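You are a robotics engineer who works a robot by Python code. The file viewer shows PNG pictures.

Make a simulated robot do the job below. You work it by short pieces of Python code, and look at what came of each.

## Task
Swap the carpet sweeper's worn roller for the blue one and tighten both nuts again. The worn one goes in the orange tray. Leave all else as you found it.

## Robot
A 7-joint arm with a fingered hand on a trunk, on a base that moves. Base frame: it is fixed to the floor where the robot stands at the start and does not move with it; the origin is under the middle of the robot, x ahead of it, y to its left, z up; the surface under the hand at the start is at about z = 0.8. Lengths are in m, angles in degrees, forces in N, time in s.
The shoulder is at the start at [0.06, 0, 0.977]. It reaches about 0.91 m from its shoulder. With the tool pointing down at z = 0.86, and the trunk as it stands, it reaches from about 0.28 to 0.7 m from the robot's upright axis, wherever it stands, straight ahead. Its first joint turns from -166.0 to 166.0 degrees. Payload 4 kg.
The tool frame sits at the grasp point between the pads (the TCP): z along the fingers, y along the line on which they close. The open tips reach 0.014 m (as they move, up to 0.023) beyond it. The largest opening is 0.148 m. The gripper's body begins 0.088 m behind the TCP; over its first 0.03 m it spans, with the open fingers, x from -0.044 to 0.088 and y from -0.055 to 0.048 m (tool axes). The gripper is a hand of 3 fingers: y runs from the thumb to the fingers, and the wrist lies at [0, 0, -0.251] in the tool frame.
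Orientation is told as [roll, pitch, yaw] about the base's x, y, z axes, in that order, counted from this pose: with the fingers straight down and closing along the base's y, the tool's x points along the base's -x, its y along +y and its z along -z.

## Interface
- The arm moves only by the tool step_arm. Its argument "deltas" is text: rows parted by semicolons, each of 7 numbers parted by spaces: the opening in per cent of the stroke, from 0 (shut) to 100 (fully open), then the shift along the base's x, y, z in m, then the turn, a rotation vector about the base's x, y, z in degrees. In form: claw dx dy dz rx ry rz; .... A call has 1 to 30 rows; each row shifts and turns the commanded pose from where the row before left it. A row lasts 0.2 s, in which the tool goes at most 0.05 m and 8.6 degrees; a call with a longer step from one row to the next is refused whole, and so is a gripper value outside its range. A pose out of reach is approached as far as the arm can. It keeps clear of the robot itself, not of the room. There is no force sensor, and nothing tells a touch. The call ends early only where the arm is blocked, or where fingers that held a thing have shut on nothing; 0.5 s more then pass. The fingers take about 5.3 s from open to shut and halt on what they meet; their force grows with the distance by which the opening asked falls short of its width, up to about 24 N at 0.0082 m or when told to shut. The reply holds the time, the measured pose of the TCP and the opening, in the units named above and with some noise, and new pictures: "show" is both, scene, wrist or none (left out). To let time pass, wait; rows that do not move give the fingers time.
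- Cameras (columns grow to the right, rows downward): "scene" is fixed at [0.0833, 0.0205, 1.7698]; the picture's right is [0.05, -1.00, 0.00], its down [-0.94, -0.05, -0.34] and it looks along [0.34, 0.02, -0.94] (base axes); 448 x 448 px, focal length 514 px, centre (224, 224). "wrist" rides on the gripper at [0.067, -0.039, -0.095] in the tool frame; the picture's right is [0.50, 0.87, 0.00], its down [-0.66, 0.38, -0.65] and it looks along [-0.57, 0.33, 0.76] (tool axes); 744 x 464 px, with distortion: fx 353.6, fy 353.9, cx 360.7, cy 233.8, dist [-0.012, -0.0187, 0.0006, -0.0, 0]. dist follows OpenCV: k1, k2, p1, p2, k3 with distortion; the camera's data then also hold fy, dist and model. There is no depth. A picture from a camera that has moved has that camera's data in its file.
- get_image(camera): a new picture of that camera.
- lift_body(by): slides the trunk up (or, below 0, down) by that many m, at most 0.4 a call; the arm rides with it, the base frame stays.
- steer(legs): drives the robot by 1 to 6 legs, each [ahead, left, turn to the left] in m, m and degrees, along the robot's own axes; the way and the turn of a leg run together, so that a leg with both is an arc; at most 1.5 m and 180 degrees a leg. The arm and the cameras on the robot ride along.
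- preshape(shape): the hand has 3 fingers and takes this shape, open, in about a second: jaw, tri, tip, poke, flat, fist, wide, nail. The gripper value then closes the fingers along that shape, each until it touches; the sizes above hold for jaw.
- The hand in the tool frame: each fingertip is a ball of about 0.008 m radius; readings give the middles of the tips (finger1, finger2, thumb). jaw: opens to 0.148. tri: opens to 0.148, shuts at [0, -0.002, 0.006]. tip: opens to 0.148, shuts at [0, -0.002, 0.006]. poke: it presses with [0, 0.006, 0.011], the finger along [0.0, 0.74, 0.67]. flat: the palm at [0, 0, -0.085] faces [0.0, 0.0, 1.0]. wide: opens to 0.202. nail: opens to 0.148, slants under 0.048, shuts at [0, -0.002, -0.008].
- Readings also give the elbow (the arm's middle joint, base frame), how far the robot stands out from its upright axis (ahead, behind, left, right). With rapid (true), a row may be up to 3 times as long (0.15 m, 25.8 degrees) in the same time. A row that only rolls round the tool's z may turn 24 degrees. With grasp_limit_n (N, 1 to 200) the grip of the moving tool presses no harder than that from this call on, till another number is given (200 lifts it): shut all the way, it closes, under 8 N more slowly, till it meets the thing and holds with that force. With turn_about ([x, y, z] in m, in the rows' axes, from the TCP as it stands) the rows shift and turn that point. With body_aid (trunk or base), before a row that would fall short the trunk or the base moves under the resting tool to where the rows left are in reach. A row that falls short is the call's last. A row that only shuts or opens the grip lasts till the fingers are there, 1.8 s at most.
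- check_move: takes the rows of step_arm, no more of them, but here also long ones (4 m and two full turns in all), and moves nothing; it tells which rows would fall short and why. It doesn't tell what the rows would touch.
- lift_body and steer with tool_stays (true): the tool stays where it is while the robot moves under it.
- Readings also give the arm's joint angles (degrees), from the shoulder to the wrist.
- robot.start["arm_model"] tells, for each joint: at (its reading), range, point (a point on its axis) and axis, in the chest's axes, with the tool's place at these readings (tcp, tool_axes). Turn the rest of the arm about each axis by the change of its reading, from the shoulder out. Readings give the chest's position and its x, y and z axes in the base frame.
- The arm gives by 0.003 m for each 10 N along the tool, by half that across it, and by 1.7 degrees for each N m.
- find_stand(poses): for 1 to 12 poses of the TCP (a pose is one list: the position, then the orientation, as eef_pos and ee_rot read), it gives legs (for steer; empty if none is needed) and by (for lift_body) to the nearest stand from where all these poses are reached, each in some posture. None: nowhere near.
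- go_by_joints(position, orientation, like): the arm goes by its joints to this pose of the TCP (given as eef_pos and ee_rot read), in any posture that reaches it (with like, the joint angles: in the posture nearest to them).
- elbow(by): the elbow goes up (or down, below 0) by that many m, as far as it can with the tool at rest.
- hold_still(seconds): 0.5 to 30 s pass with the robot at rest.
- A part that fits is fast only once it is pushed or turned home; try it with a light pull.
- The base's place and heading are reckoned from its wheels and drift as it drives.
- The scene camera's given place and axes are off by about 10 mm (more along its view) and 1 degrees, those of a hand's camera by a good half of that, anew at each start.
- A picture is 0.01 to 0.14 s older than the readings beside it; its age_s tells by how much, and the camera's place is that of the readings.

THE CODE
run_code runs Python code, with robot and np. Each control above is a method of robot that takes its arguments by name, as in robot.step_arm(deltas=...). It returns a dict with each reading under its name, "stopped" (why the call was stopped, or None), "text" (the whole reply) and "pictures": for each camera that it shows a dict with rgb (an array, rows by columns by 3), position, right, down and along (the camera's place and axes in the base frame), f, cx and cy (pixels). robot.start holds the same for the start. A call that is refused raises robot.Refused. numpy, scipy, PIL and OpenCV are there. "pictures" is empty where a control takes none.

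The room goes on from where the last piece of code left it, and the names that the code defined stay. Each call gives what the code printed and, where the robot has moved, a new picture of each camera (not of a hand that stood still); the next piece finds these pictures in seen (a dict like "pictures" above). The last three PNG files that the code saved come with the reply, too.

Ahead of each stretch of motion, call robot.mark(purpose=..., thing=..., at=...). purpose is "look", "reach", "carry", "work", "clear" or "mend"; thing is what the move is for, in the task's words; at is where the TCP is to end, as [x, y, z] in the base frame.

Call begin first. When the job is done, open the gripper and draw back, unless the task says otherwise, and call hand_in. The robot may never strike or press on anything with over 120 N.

Request:
begin()

```text
The code runs in /workdir/runs/start0.
time_s: 0.0
eef_pos: [0.3443, 0.1421, 1.0589]
ee_rot: [0.1, 0.0, 0.0]
gripper_width: 0.1476
shape: jaw
fingertips: [[0.0707, 0.0407, 0.0057], [-0.0711, 0.041, 0.0056], [0.001, -0.0816, 0.0061]]
joint angles: [-17.3, -7.6, 8.3, 104.9, 1.1, 82.6, -64.5]
elbow: [0.0498, 0.0048, 1.3133]
trunk travel left (down, up): [-0.412, 0.178]
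robot x, y, heading: [-0.0007, 0.0013, 0.1]
stands out: [0.426, 0.285, 0.341, 0.261]
chest position: [-0.0004, -0.0005, 0.9762]
chest axes: [[1.0, 0.0, 0.0], [0.0, 1.0, -0.0001], [0.0, 0.0001, 1.0]]
at 0 s; pictures: scene, wrist
```

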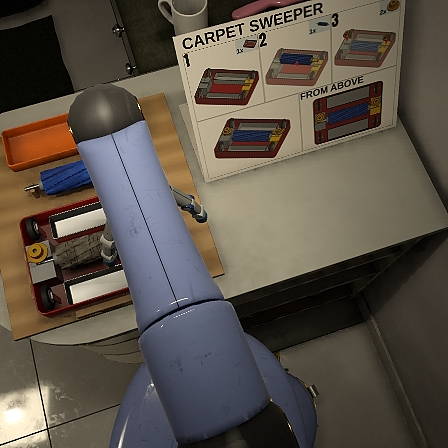

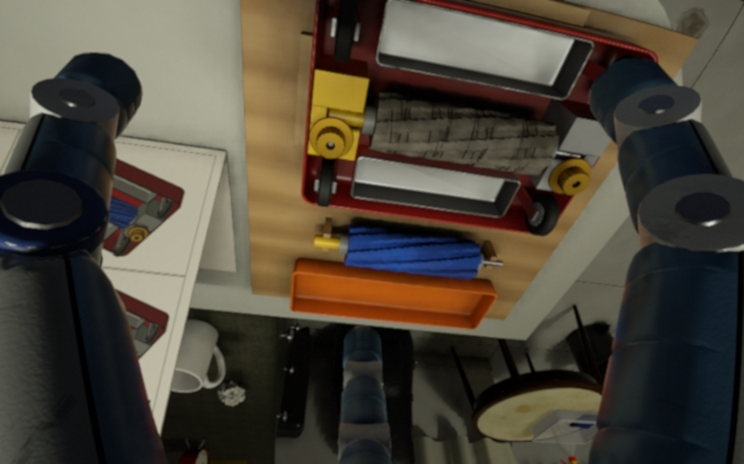

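```python
from PIL import Image
import cv2
print(robot.start.keys())
print(robot.start['text'])
for k,v in robot.start['pictures'].items():
    print(k,{a:b for a,b in v.items() if a!='rgb'})
print(robot.start['arm_model'])
def crop(pic,box,s,name):
    im=Image.fromarray(pic['rgb'] if isinstance(pic,dict) else pic).crop(box)
    im=im.resize((int(im.width*s),int(im.height*s)),Image.BICUBIC); im.save(name)
P=robot.start['pictures']
crop(P['scene'],(165,0,415,190),5,'a.png')
crop(P['scene'],(0,90,230,350),4.5,'b.png')
crop(P['wrist'],(270,0,690,340),3,'c.png')
```

```text
dict_keys(['stopped', 'text', 'time_s', 'eef_pos', 'ee_rot', 'gripper_width', 'shape', 'fingertips', 'joint angles', 'elbow', 'trunk travel left (down, up)', 'robot x, y, heading', 'stands out', 'chest position', 'chest axes', 'pictures', 'arm_model'])
time_s: 0.0
eef_pos: [0.3443, 0.1421, 1.0589]
ee_rot: [0.1, 0.0, 0.0]
gripper_width: 0.1476
shape: jaw
fingertips: [[0.0707, 0.0407, 0.0057], [-0.0711, 0.041, 0.0056], [0.001, -0.0816, 0.0061]]
joint angles: [-17.3, -7.6, 8.3, 104.9, 1.1, 82.6, -64.5]
elbow: [0.0498, 0.0048, 1.3133]
trunk travel left (down, up): [-0.412, 0.178]
robot x, y, heading: [-0.0007, 0.0013, 0.1]
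stands out: [0.426, 0.285, 0.341, 0.261]
chest position: [-0.0004, -0.0005, 0.9762]
chest axes: [[1.0, 0.0, 0.0], [0.0, 1.0, -0.0001], [0.0, 0.0001, 1.0]]
scene {'position': array([0.0833, 0.0205, 1.7698]), 'right': array([ 0.0529, -0.9986,  0.    ]), 'down': array([-0.94  , -0.0498, -0.3374]), 'along': array([ 0.3369,  0.0179, -0.9414]), 'f': 514.3, 'cx': 224.0, 'cy': 224.0, 'age_s': 0.04}
wrist {'position': array([0.2769, 0.1046, 1.1547]), 'right': array([-5.004e-01,  8.659e-01,  1.000e-04]), 'down': array([0.6549, 0.3783, 0.6542]), 'along': array([ 0.5664,  0.3274, -0.7563]), 'f': 353.6, 'cx': 360.7, 'cy': 233.8, 'fy': 353.9, 'dist': array([-0.012 , -0.0187,  0.0006, -0.    ,  0.    ]), 'model': 'radial', 'age_s': 0.03}
{'at': [-17.34, -7.56, 8.33, 104.86, 1.1, 82.63, -64.54], 'range': [[-164.0, 164.0], [-84.0, 118.0], [-147.0, 147.0], [2.0, 147.0], [-164.0, 164.0], [-115.0, 115.0], [-172.0, 172.0]], 'point': [[0.06, -0.0001, -0.1617], [0.06, -0.0001, 0.0002], [0.0473, -0.0041, 0.1003], [0.0503, 0.0024, 0.3386], [0.1469, 0.0492, 0.3615], [0.3438, 0.1429, 0.3333], [0.3438, 0.1429, 0.2633]], 'axis': [[0.0, 0.0001, -1.0], [-0.2981, 0.9545, 0.0001], [-0.1256, -0.0393, 0.9913], [-0.432, 0.9017, -0.019], [0.8954, 0.4263, -0.1283], [-0.4298, 0.9029, 0.0001], [0.0, 0.0001, -1.0]], 'slides': [False, False, False, False, False, False, False], 'tcp': [0.3438, 0.1429, 0.0826], 'tool_axes': [[-1.0, 0.0001, 0.0], [0.0001, 1.0, 0.0001], [0.0, 0.0001, -1.0]]}
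at 0 s; pictures: a.png, b.png, c.png
```

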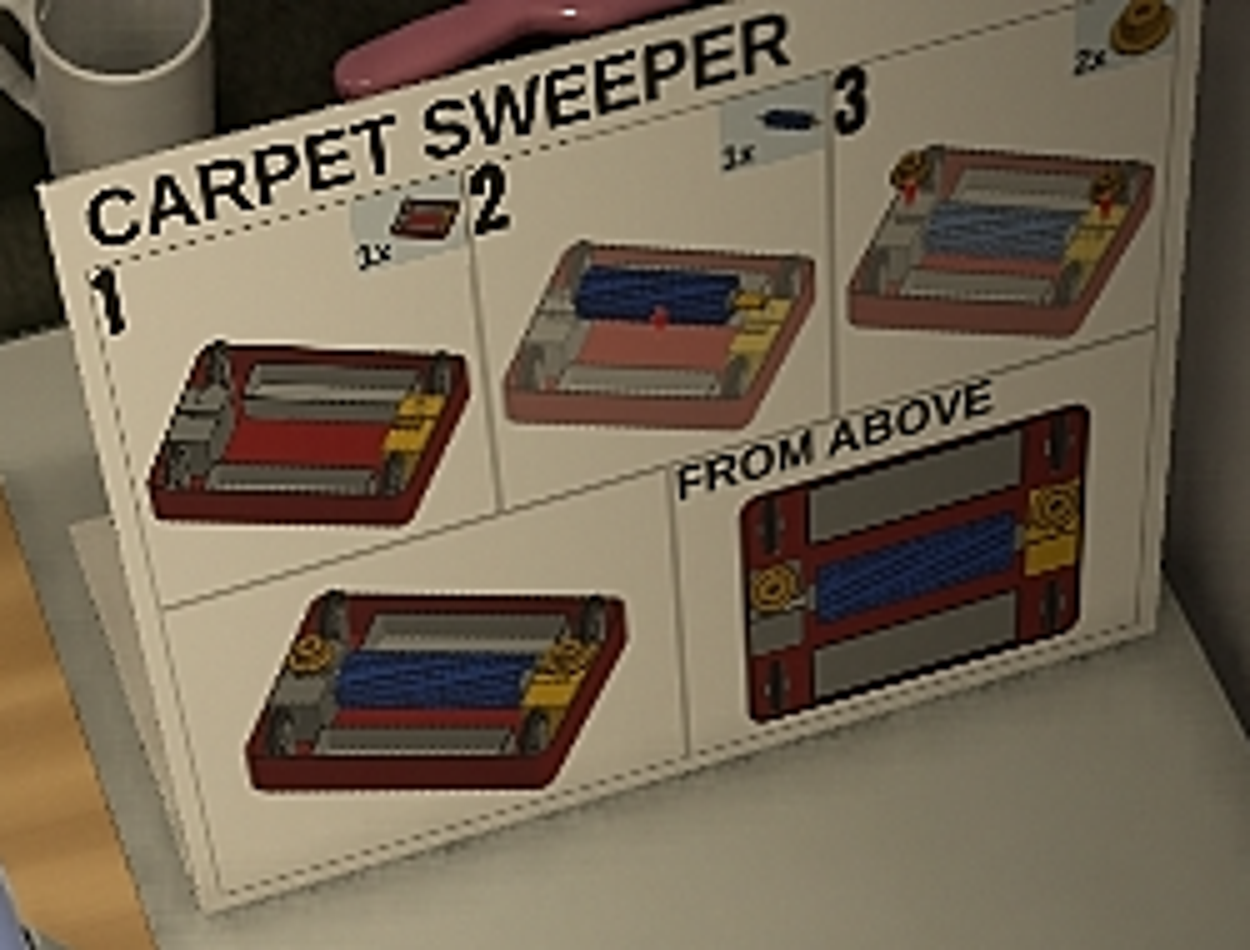

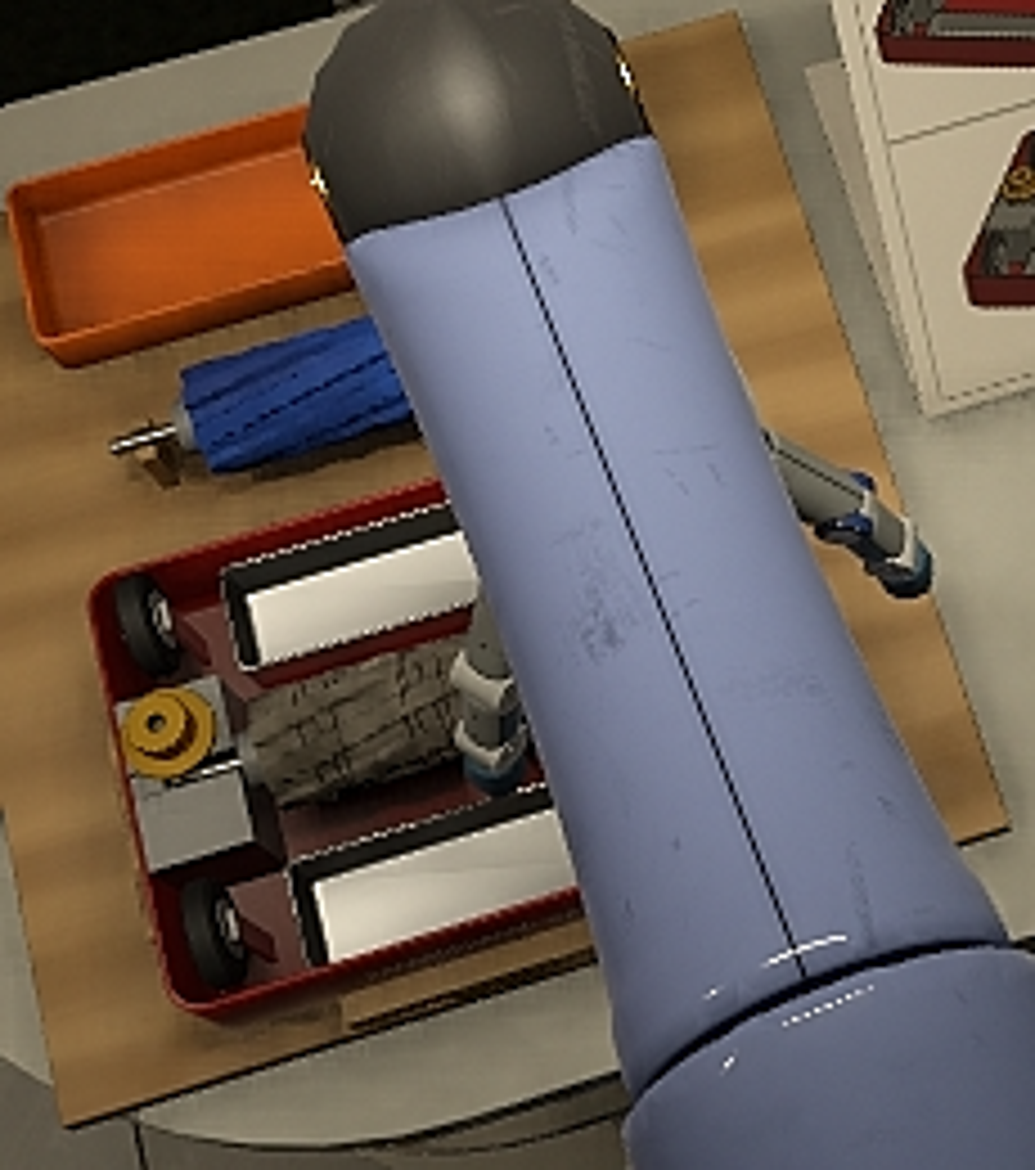

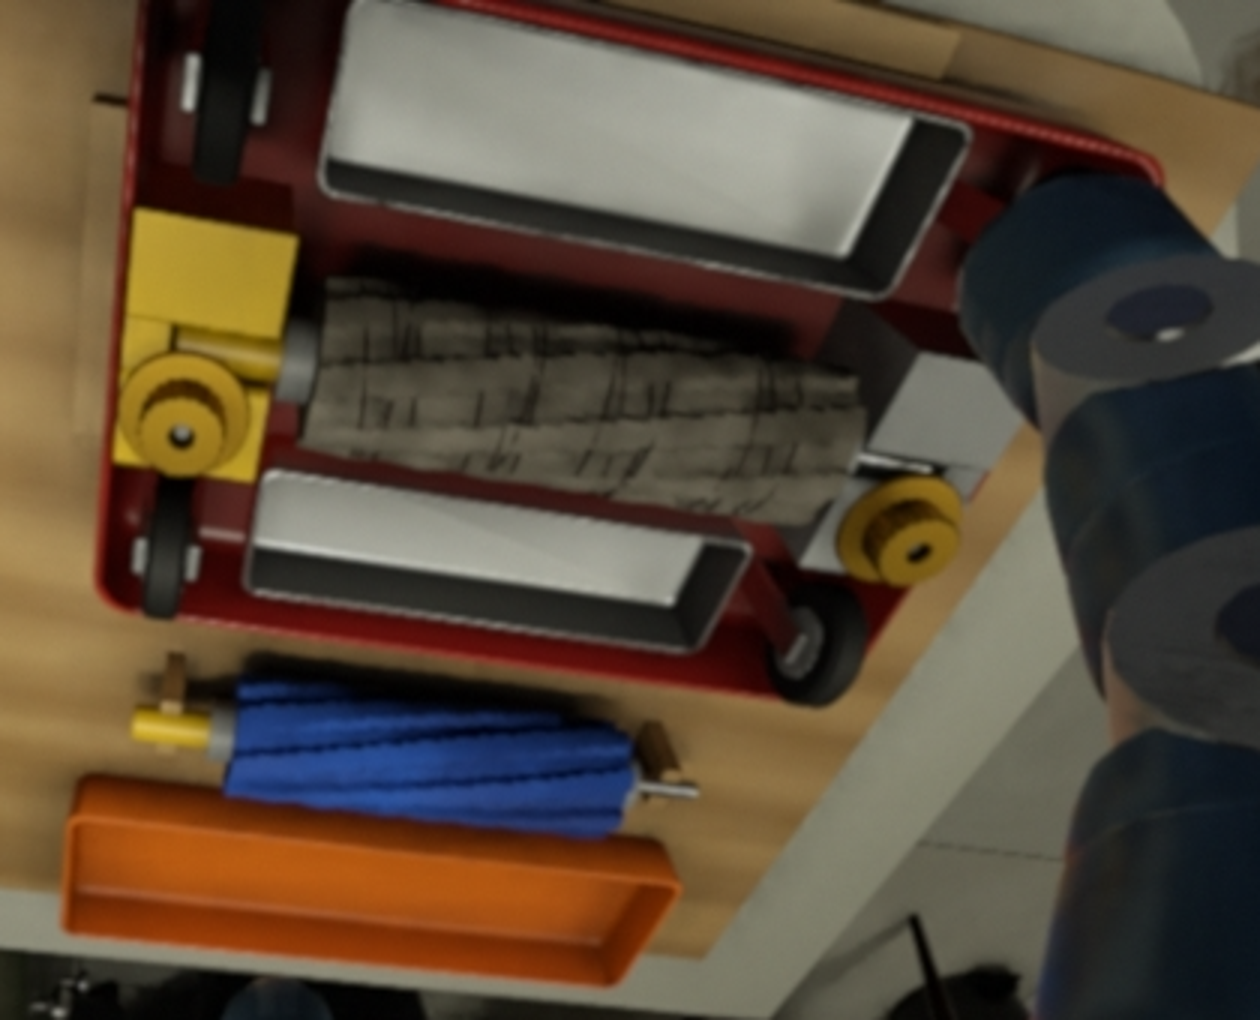

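```python
from scipy.spatial.transform import Rotation as Rot
np.set_printoptions(precision=4,suppress=True)
def grab(cam,n=6):
    ps=[robot.get_image(camera=cam)['pictures'][cam] for i in range(n)]
    p=dict(ps[-1]); p['rgb']=np.mean([q['rgb'].astype(float) for q in ps],0).round().astype(np.uint8)
    for k in ['position','right','down','along']: p[k]=np.mean([q[k] for q in ps],0)
    return p
def Kd(p):
    return np.array([[p['f'],0,p['cx']],[0,p.get('fy',p['f']),p['cy']],[0,0,1]]), np.array(p.get('dist',np.zeros(5)),float)
def ray(p,u,v):
    K,d=Kd(p)
    x,y=cv2.undistortPoints(np.array([[[u,v]]],float),K,d)[0,0]
    r=x*p['right']+y*p['down']+p['along']; return r/np.linalg.norm(r)
def onz(p,u,v,z):
    r=ray(p,u,v); return p['position']+r*(z-p['position'][2])/r[2]
def proj(p,X):
    K,d=Kd(p); X=np.atleast_2d(X)-p['position']
    c=np.stack([X@p['right'],X@p['down'],X@p['along']],1)
    return cv2.projectPoints(c,np.zeros(3),np.zeros(3),K,d)[0][:,0]
def tri(obs):
    A=np.zeros((3,3));b=np.zeros(3)
    for p,u,v in obs:
        r=ray(p,u,v);M=np.eye(3)-np.outer(r,r);A+=M;b+=M@p['position']
    X=np.linalg.solve(A,b)
    return X,[ (proj(p,X)[0]-[u,v]).round(1) for p,u,v in obs]
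from PIL import ImageDraw
def zoom(pic,box,s,name,step=10,pts=None,gamma=1.0):
    a=pic['rgb'] if isinstance(pic,dict) else pic
    if gamma!=1: a=(255*(a/255.)**gamma).astype(np.uint8)
    im=Image.fromarray(a).crop(box); im=im.resize((int(im.width*s),int(im.height*s)),Image.BICUBIC)
    d=ImageDraw.Draw(im)
    for u in range((box[0]//step+1)*step,box[2],step):
        x=(u-box[0]+.5)*s; d.line([(x,0),(x,8)],fill=(0,255,0)); d.text((x+2,8),str(u),fill=(0,255,0))
        for v in range((box[1]//step+1)*step,box[3],step):
            y=(v-box[1]+.5)*s; d.ellipse([x-1,y-1,x+1,y+1],fill=(0,255,0))
    for v in range((box[1]//step+1)*step,box[3],step):
        y=(v-box[1]+.5)*s; d.line([(0,y),(8,y)],fill=(0,255,0)); d.text((10,y-5),str(v),fill=(0,255,0))
    if pts is not None:
        for u,v in pts:
            x=(u-box[0]+.5)*s;y=(v-box[1]+.5)*s; d.ellipse([x-1.5,y-1.5,x+1.5,y+1.5],fill=(255,0,255))
    im.save(name)
S0=grab('scene');W0=grab('wrist')
zoom(S0,(0,160,110,330),7,'a.png',gamma=.8)
zoom(W0,(295,55,395,175),9,'b.png',gamma=.8)
zoom(W0,(470,100,620,280),6,'c.png',gamma=.8)
```

```text
at 0 s; pictures: a.png, b.png, c.png
```

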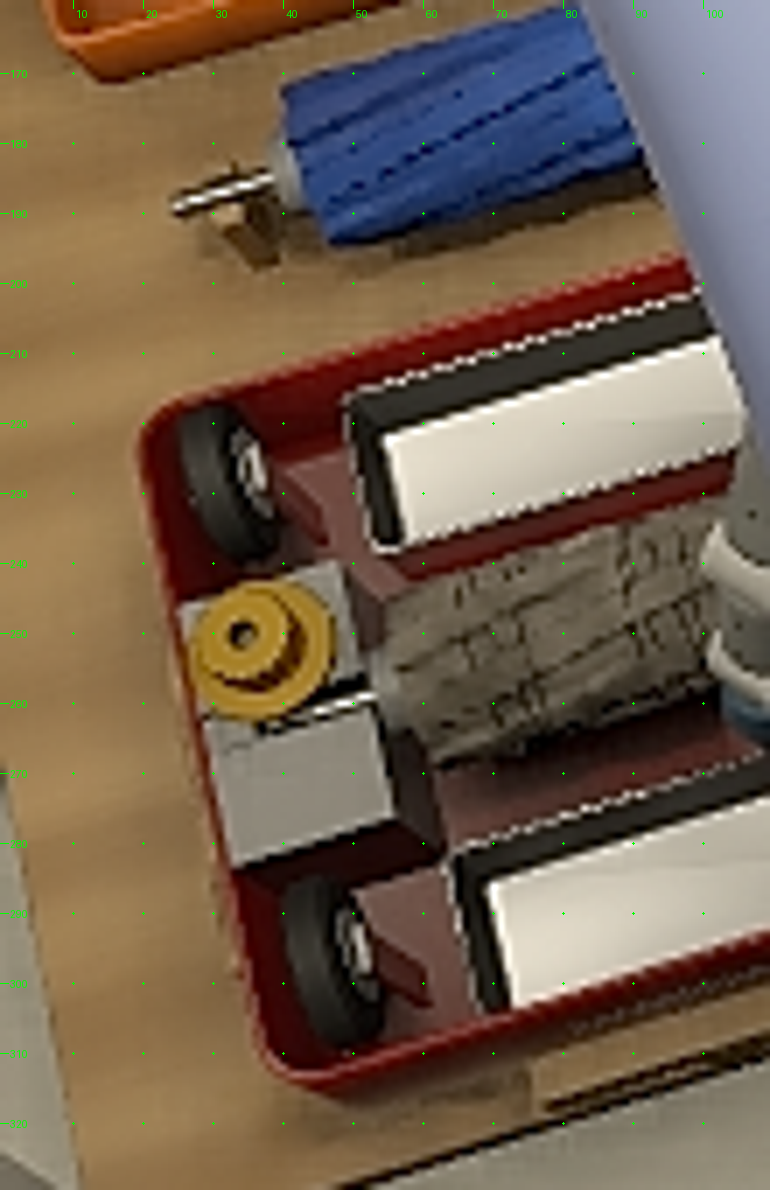

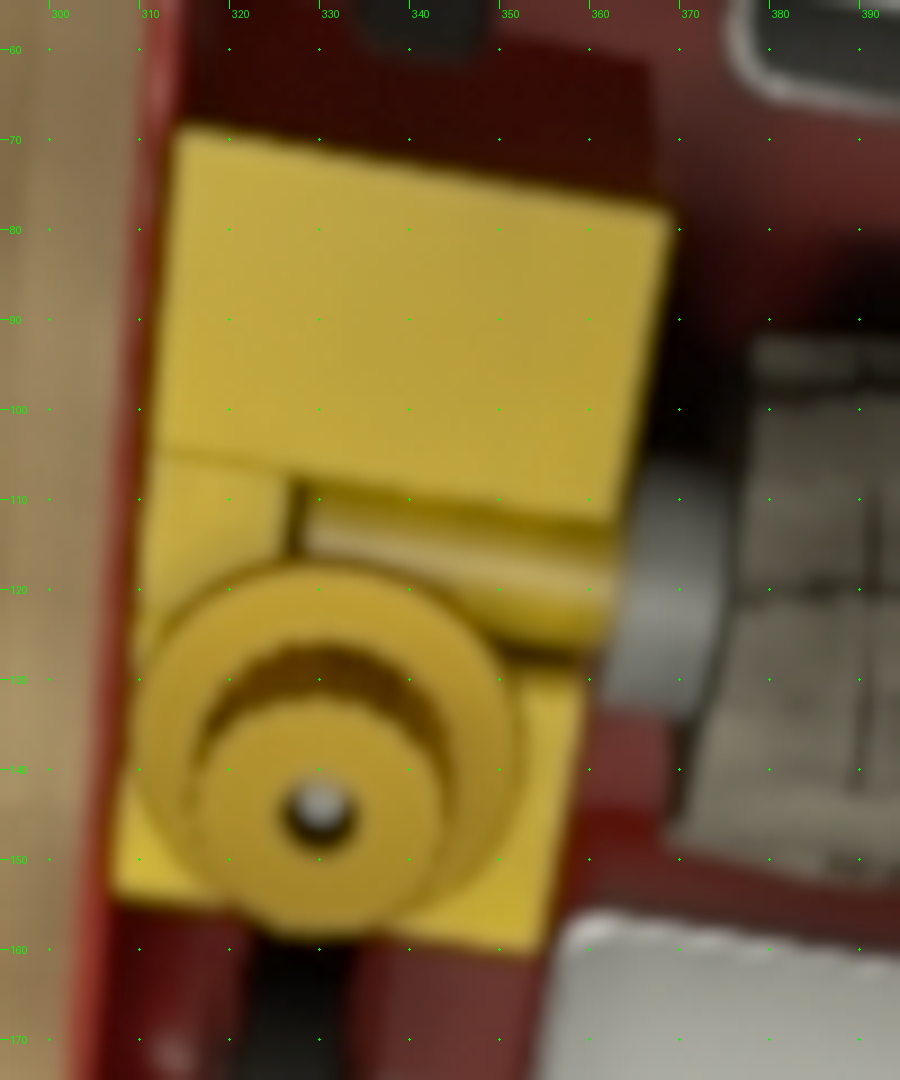

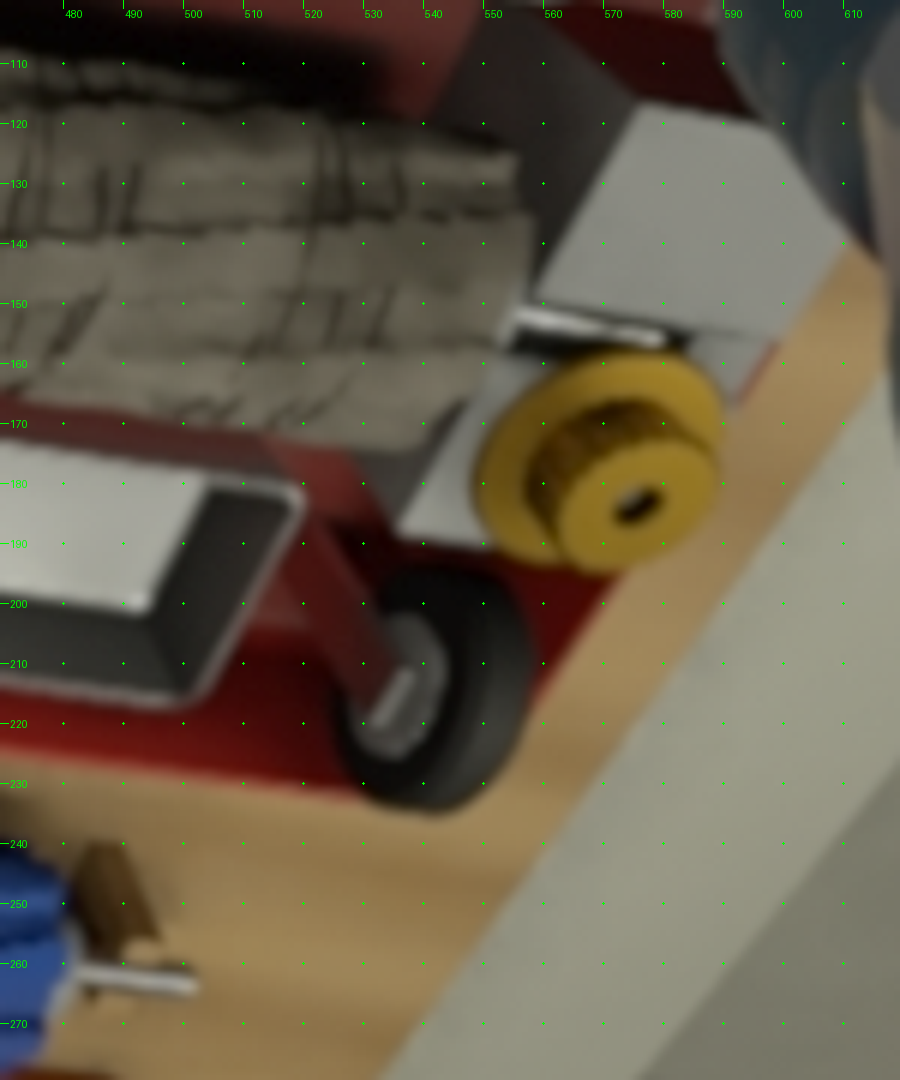

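```python
pairs={'nutG top':((34.3,250.3),(575.8,183.6)),'grey near inner':((56,276.3),(576,116)),'grey far inner':((47.5,239.7),(535.3,188.5)),'blue pin tip':((24,189.2),(502.5,264)),
'bin far floor far-left':((54.3,222),(494,201.5)),'board near-left':((14.5,249.5),(0,0))}
del pairs['board near-left']
for k,(a,b) in pairs.items(): print(k,tri([(S0,*a),(W0,*b)]))
for z in [.84,.85,.86,.87]:
    print(z,[onz(W0,*q,z) for q in [(314,68.7),(369,78),(354.5,160.3),(307,154),(576,116),(535.3,188.5)]])
    print('  nut',onz(W0,330,145,z+.016),onz(W0,575.8,183.6,z+.016), np.linalg.norm(onz(W0,316.3,145,z+.016)-onz(W0,343.8,146,z+.016)),np.linalg.norm(onz(W0,309,137,z)-onz(W0,352.8,138,z)))
zoom(W0,(220,0,744,350),2.4,'a.png',step=20,gamma=.8)
zoom(S0,(0,80,240,350),4.5,'b.png',step=20,gamma=.8)
```

```text
nutG top (array([0.3364, 0.3837, 0.8607]), [array([0.1, 1.2]), array([-1.1,  2. ])])
grey near inner (array([0.2922, 0.3401, 0.8443]), [array([0.7, 2. ]), array([-1.1,  4.4])])
grey far inner (array([0.3662, 0.372 , 0.8378]), [array([-0. ,  0.6]), array([-0.6,  0.9])])
blue pin tip (array([0.4779, 0.4445, 0.8184]), [array([ 0.2, -0.5]), array([ 0.7, -0.5])])
bin far floor far-left (array([0.4204, 0.3838, 0.7872]), [array([-0.1,  0.3]), array([-0.3,  0.4])])
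0.84 [array([0.3734, 0.115 , 0.84  ]), array([0.3567, 0.159 , 0.84  ]), array([0.4317, 0.187 , 0.84  ]), array([0.4491, 0.143 , 0.84  ]), array([0.2891, 0.3408, 0.84  ]), array([0.3645, 0.3698, 0.84  ])]
  nut [0.4214 0.1556 0.856 ] [0.3352 0.3872 0.856 ] 0.025259489884161896 0.041738767953878986
0.85 [array([0.3703, 0.1147, 0.85  ]), array([0.3542, 0.1572, 0.85  ]), array([0.4268, 0.1844, 0.85  ]), array([0.4436, 0.1418, 0.85  ]), array([0.2887, 0.3333, 0.85  ]), array([0.3617, 0.3614, 0.85  ])]
  nut [0.4165 0.1539 0.866 ] [0.3332 0.3777 0.866 ] 0.024413842415659654 0.040412464555281045
0.86 [array([0.3672, 0.1144, 0.86  ]), array([0.3517, 0.1555, 0.86  ]), array([0.4219, 0.1817, 0.86  ]), array([0.4381, 0.1406, 0.86  ]), array([0.2883, 0.3258, 0.86  ]), array([0.3589, 0.3529, 0.86  ])]
  nut [0.4117 0.1521 0.876 ] [0.3313 0.3683 0.876 ] 0.023568194947157412 0.039086161156682994
0.87 [array([0.3642, 0.114 , 0.87  ]), array([0.3491, 0.1538, 0.87  ]), array([0.417 , 0.1791, 0.87  ]), array([0.4327, 0.1393, 0.87  ]), array([0.2879, 0.3183, 0.87  ]), array([0.3561, 0.3445, 0.87  ])]
  nut [0.4069 0.1504 0.886 ] [0.3293 0.3588 0.886 ] 0.022722547478655167 0.037759857758085026
at 0 s; pictures: a.png, b.png
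```

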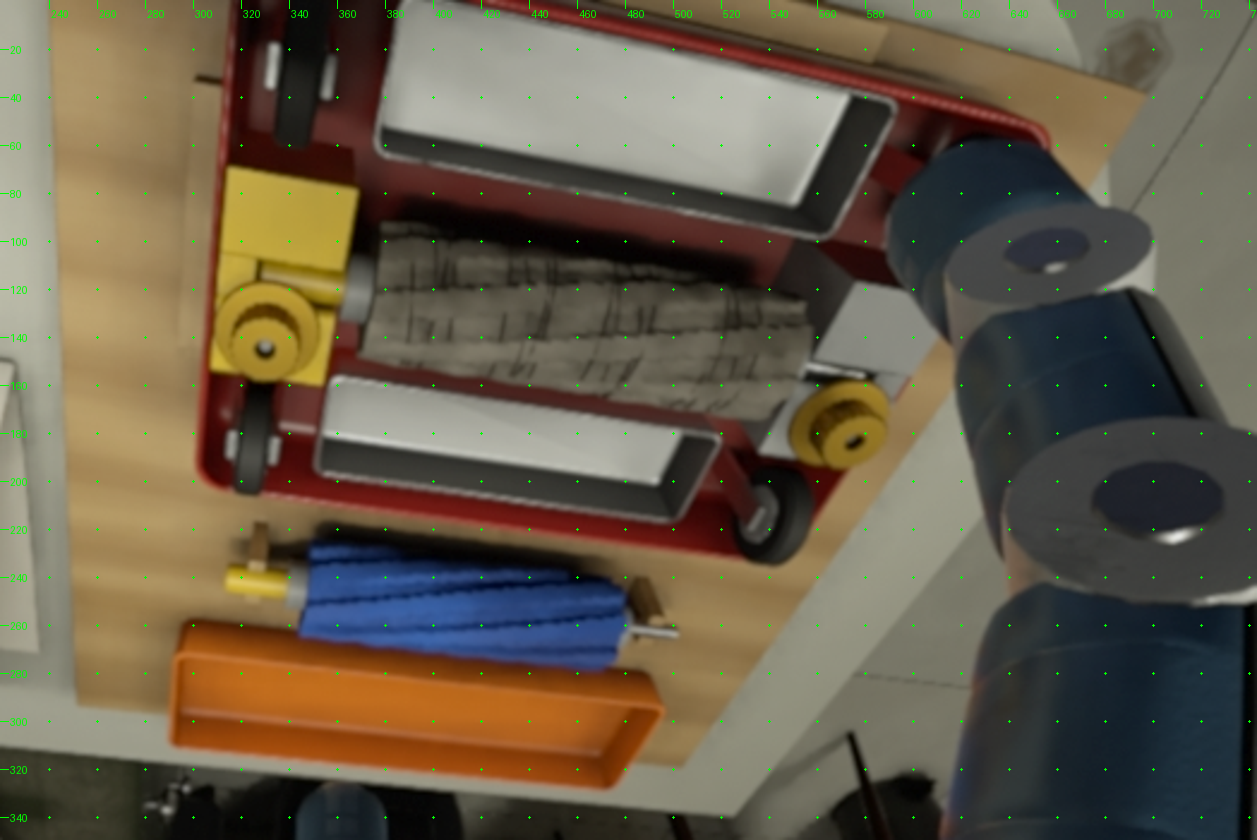

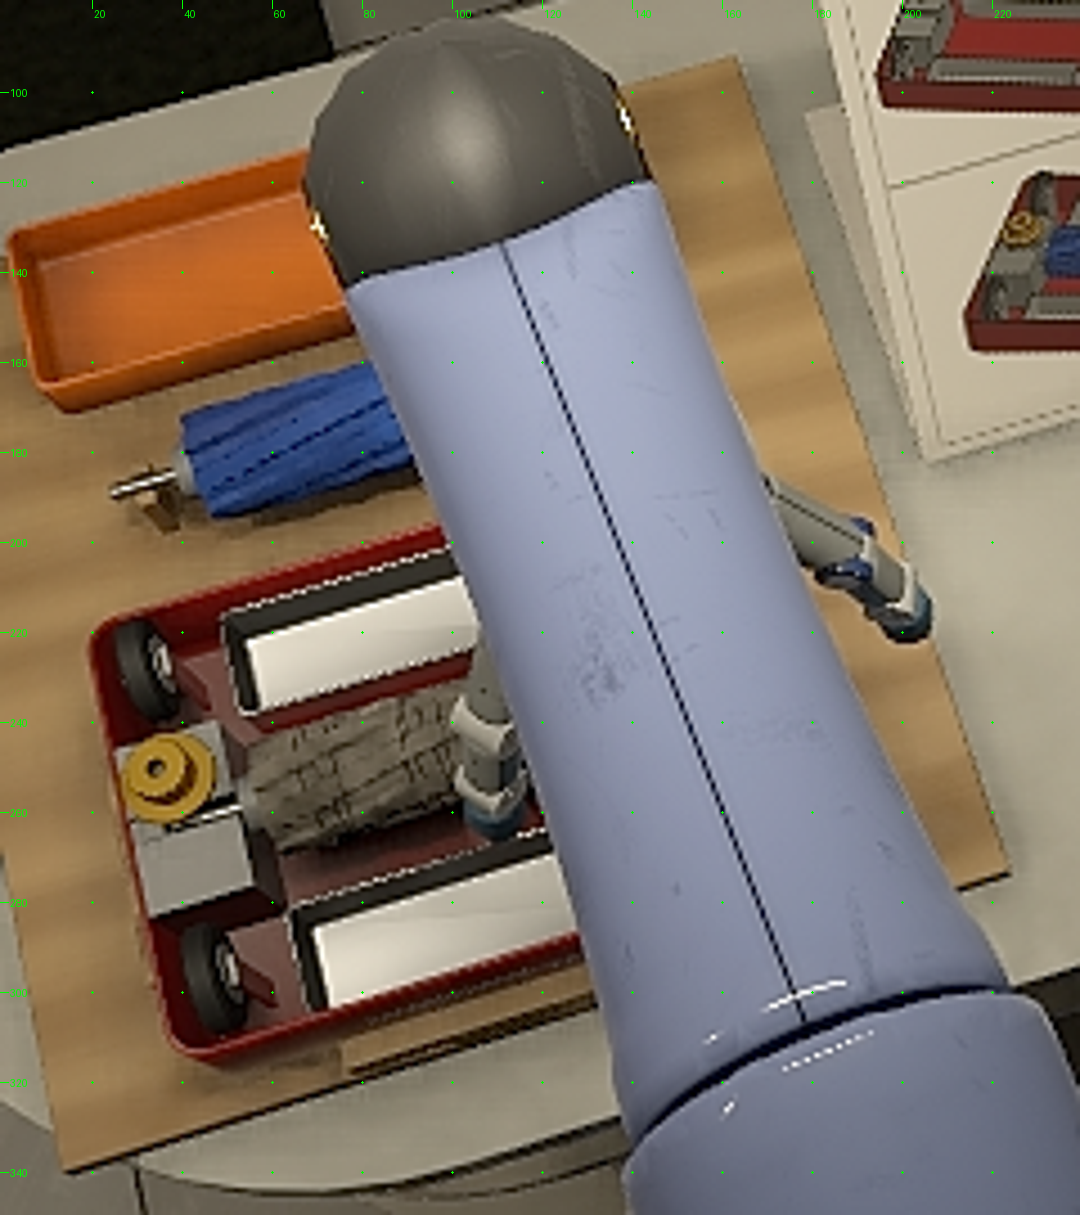

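```python
def meas(n=8):
    rs=[robot.get_image(camera='wrist') for i in range(n)]
    return rs
r=robot.get_image(camera='wrist'); print(r.keys()); print(r['text'])
for q in [(207,182),(173,37)]:
    print([onz(S0,*q,z) for z in (.8,.95,1.0)])
print(tri([(S0,207,182),(W0,225,150)]))
print(robot.check_move(deltas='40 0.075 0.012 -0.12 0 0 -100; 40 0 0 0 0 0 -115')['text'])
```

```text
dict_keys(['stopped', 'text', 'taken', 'pictures'])
taken
[array([0.5204, 0.0788, 0.8   ]), array([0.4528, 0.0698, 0.95  ]), array([0.4303, 0.0668, 1.    ])]
[array([0.881 , 0.1805, 0.8   ]), array([0.7576, 0.1557, 0.95  ]), array([0.7165, 0.1475, 1.    ])]
(array([0.5118, 0.073 , 0.808 ]), [array([2.4, 2.4]), array([3., 6.])])
every row is in reach
fingertips at the last pose, as now bent (base frame): [[0.453, 0.081, 0.933], [0.337, 0.162, 0.933], [0.466, 0.222, 0.933]]
at 0 s; pictures: scene, wrist
```

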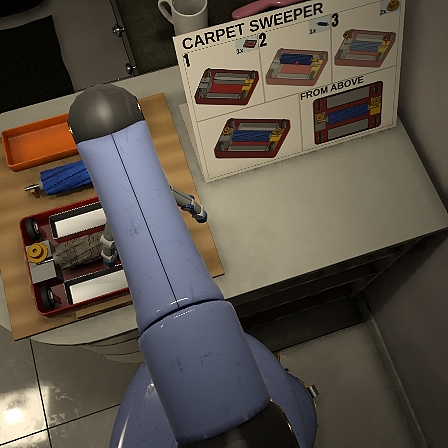

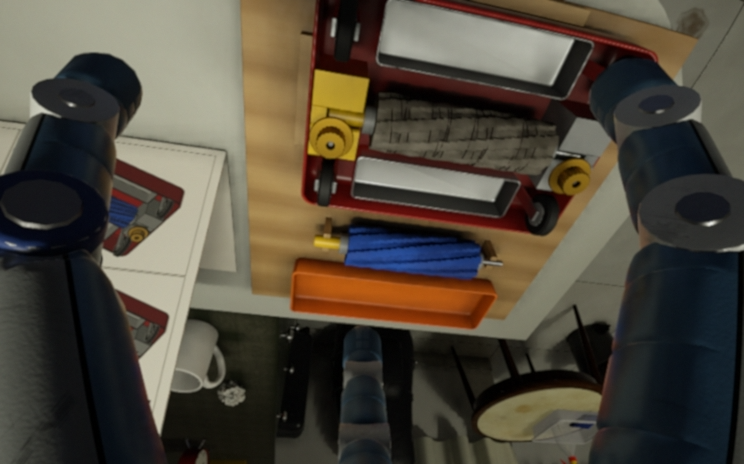

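```python
R0=np.diag([-1.,1,-1])
def Rz(a): return Rot.from_euler('z',a,degrees=True).as_matrix()
def Rtool(rpy): return Rot.from_euler('xyz',rpy,degrees=True).as_matrix()@R0
C={'p':np.array([0.3438,0.1429,1.0590]),'yaw':0.,'g':100.}
LOG=[]
def rows_for(wps,v=0.025,w=8.4):
    p=C['p'].copy();y=C['yaw'];g=C['g'];rows=[]
    for wp in wps:
        p1=np.array(wp.get('p',p),float);y1=wp.get('yaw',y);g1=wp.get('g',g)
        n=wp.get('n') or max(1,int(np.ceil(max(np.linalg.norm(p1-p)/wp.get('v',v),abs(y1-y)/wp.get('w',w))-1e-9)))
        for i in range(n): rows.append([g1,*((p1-p)/n),0,0,(y1-y)/n])
        p,y,g=p1,y1,g1
    return rows,p,y,g
def show(r):
    print('t',r['time_s'],'stop',r['stopped'],'pos',r['eef_pos'],'rot',r['ee_rot'],'w',r['gripper_width'],'\n   tips',r['fingertips'],'j',r['joint angles'],'| cmd',C['p'],round(C['yaw'],1),C['g'])
def go(*wps,v=0.025,w=8.4,quiet=False,**kw):
    rows,p,y,g=rows_for(wps,v,w)
    for i in range(0,len(rows),30):
        ch=rows[i:i+30]
        r=robot.step_arm(deltas='; '.join(' '.join('%.6f'%x for x in row) for row in ch),**kw)
        a=np.sum(ch,0); C['p']=C['p']+a[1:4];C['yaw']+=a[6];C['g']=ch[-1][0]
        LOG.append((dict(C),r))
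        if r['stopped']: print('STOPPED',r['text']); break
    if not quiet: show(r)
    return r
V={}
def view(name,n=6):
    p=grab('wrist',n); p['cmd']=dict(C); V[name]=p; return p
W0['cmd']=dict(C); V['0']=W0
robot.mark(purpose='reach',thing='nut on the yellow block',at=[0.42,0.155,0.865])
go(dict(p=[0.372,0.147,1.015],yaw=-50,g=80)); view('1')
go(dict(p=[0.400,0.152,0.970],yaw=-140,g=55)); view('2')
go(dict(p=[0.420,0.155,0.925],yaw=-215,g=40)); view('3')
for k in '123': Image.fromarray(V[k]['rgb']).resize((1488,928),Image.BICUBIC).save('v%s.png'%k)
```

```text
t 1.7 stop None pos [0.3712, 0.1462, 1.0153] rot [-0.4, -0.1, -50.2] w 0.1134 
   tips [[0.0575, 0.0325, 0.0057], [-0.0583, 0.0327, 0.0059], [0.0, -0.0665, 0.0069]] j [-14.4, -2.2, 10.6, 107.2, 0.2, 75.1, -14.9] | cmd [0.372 0.147 1.015] -50.0 80
t 4.3 stop None pos [0.3992, 0.1532, 0.9697] rot [0.0, -0.1, -140.0] w 0.0814 
   tips [[0.0417, 0.0242, 0.0065], [-0.0417, 0.0241, 0.0067], [-0.0001, -0.0481, 0.006]] j [-14.8, 4.0, 9.9, 108.4, -0.8, 67.8, 75.0] | cmd [0.4   0.152 0.97 ] -140.0 55
t 6.6 stop None pos [0.4195, 0.1556, 0.9242] rot [0.0, 0.0, 144.8] w 0.0596 
   tips [[0.0327, 0.0189, 0.0059], [-0.0323, 0.0195, 0.0061], [0.0, -0.0369, 0.0063]] j [-19.4, 9.6, 4.5, 109.8, -0.9, 60.6, 149.5] | cmd [0.42  0.155 0.925] -215.0 40
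at 7 s; pictures: scene, wrist, v1.png, v2.png, v3.png
```

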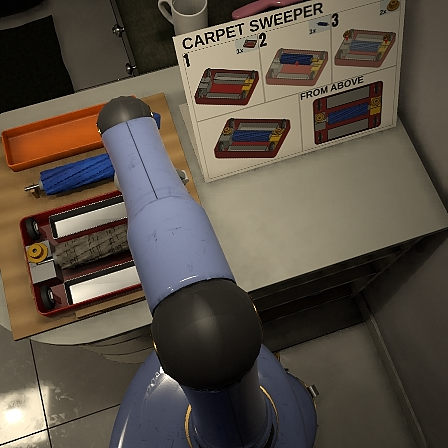

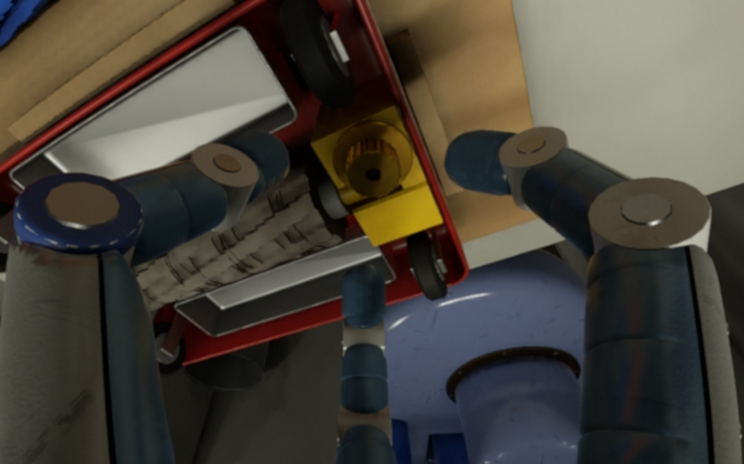

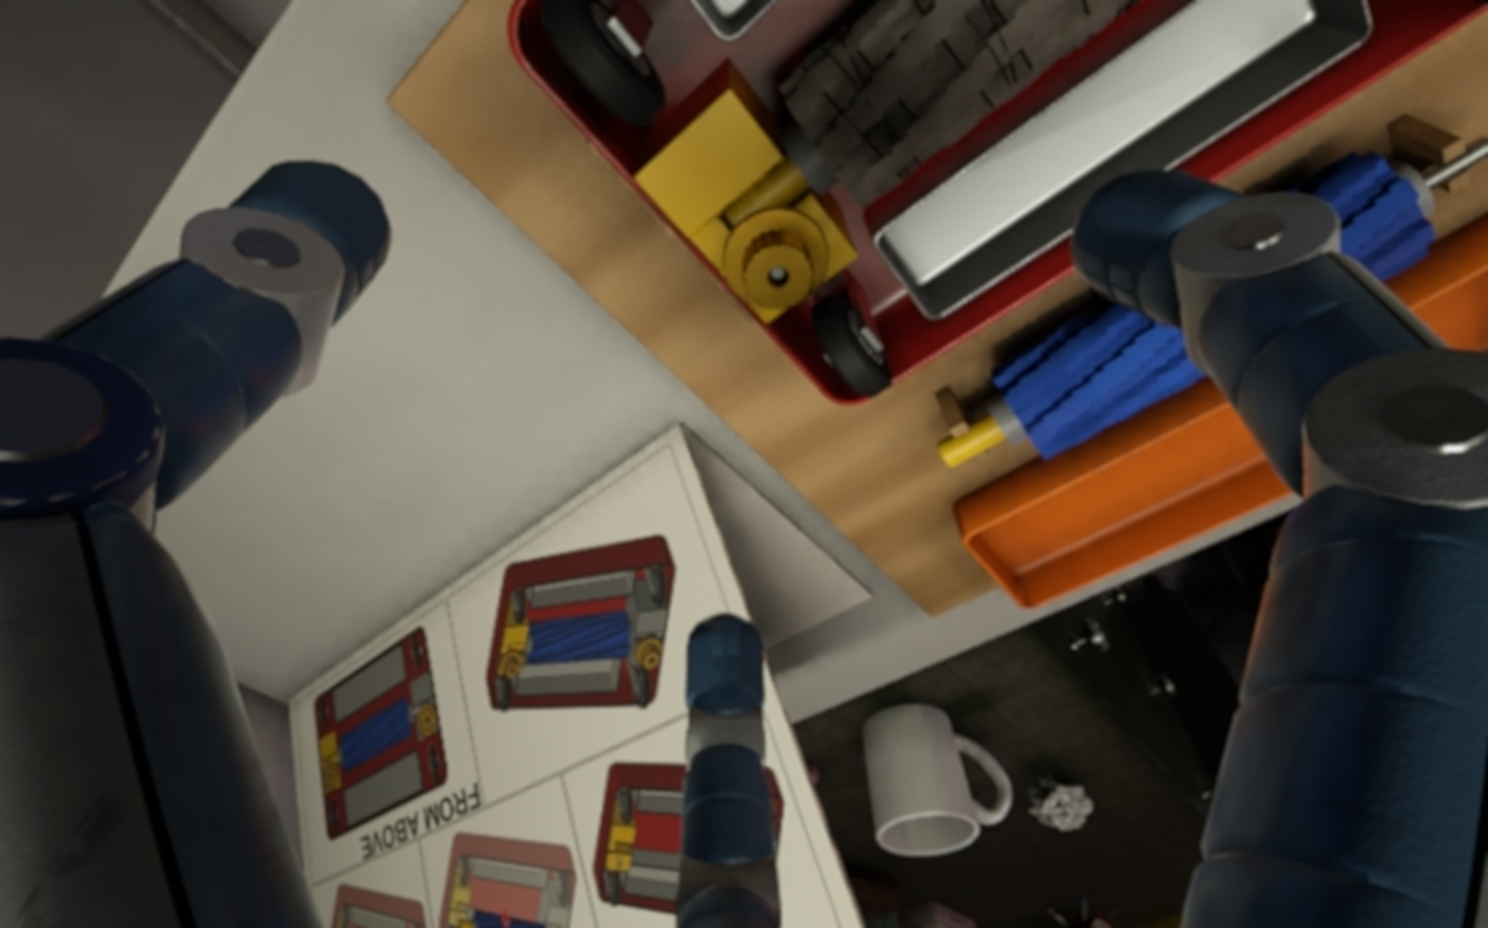

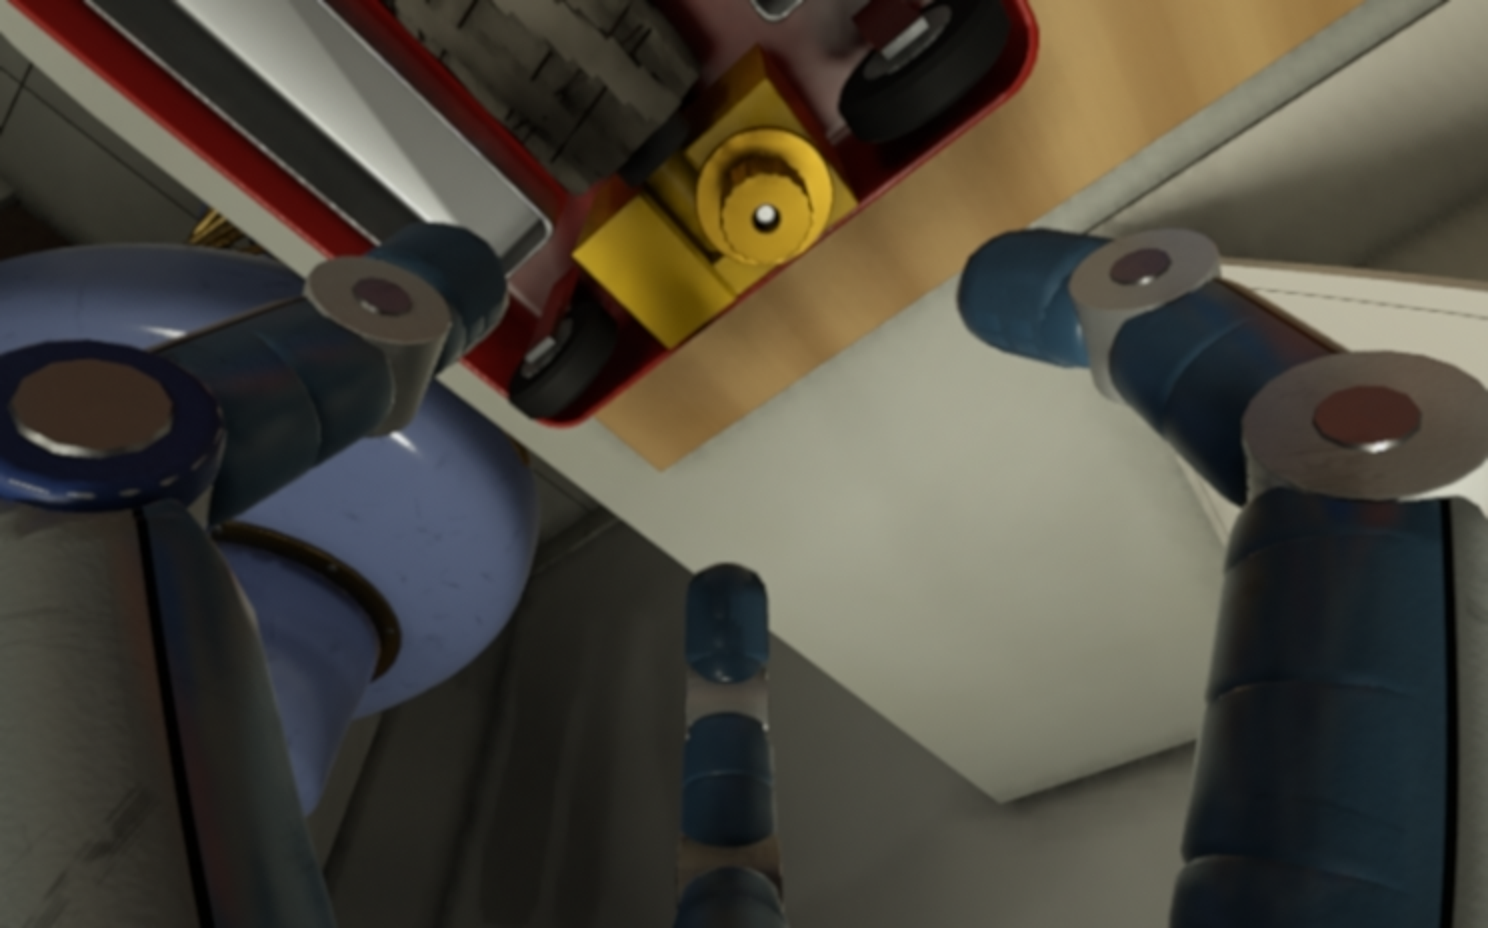

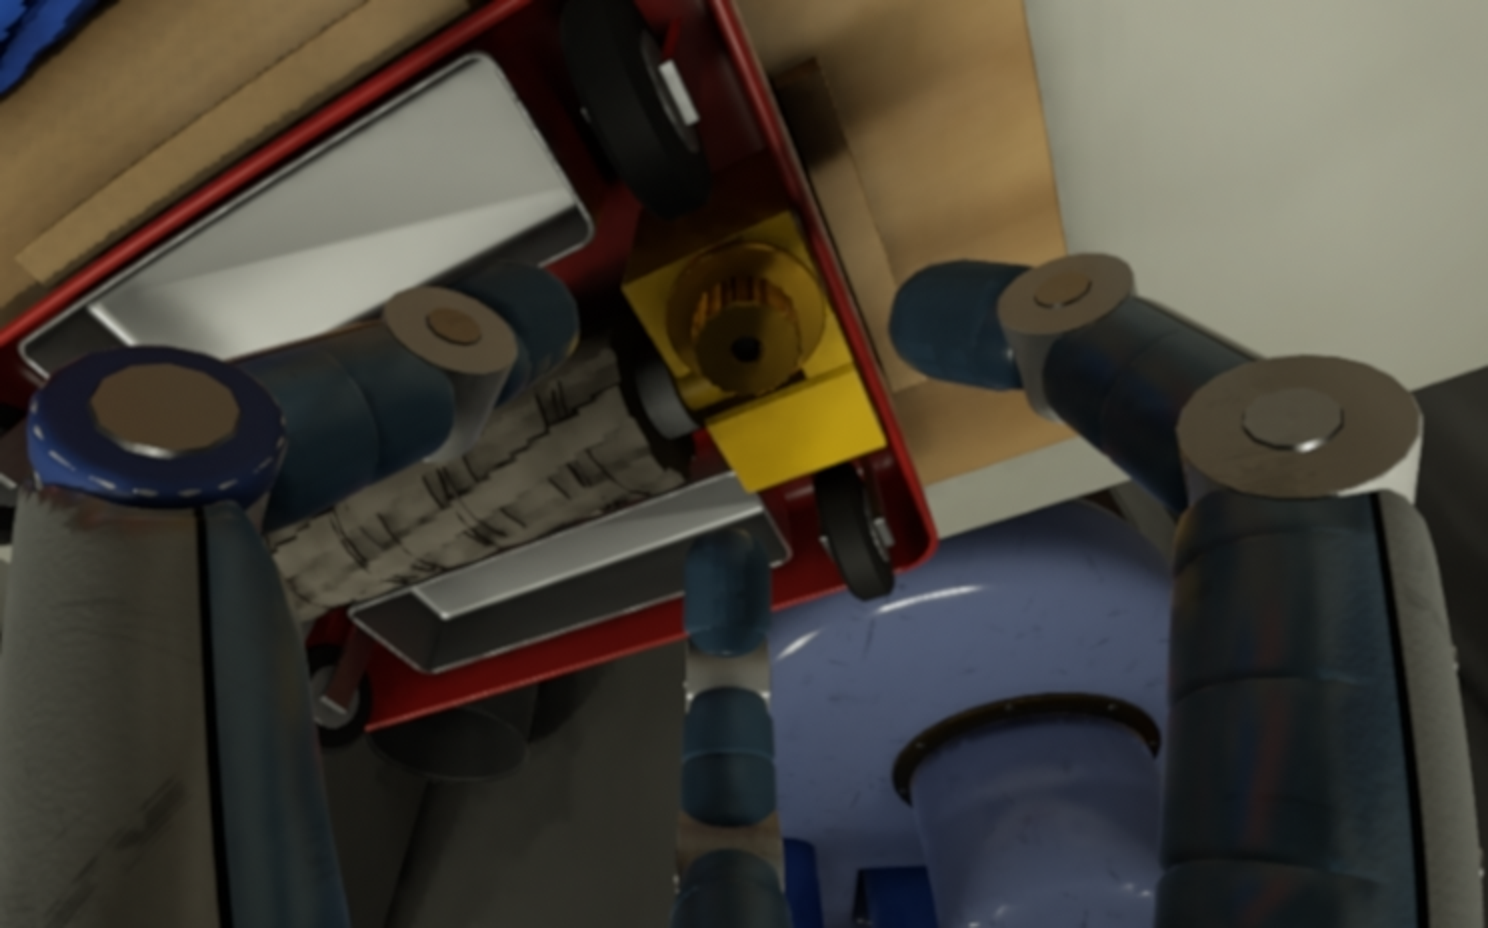

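```python
zoom(V['1'],(310,35,440,170),8,'a.png',gamma=.7)
zoom(V['2'],(280,30,440,185),7,'b.png',gamma=.7)
zoom(V['3'],(300,95,450,255),7,'c.png',gamma=.6)
```

```text
at 7 s; pictures: a.png, b.png, c.png
```

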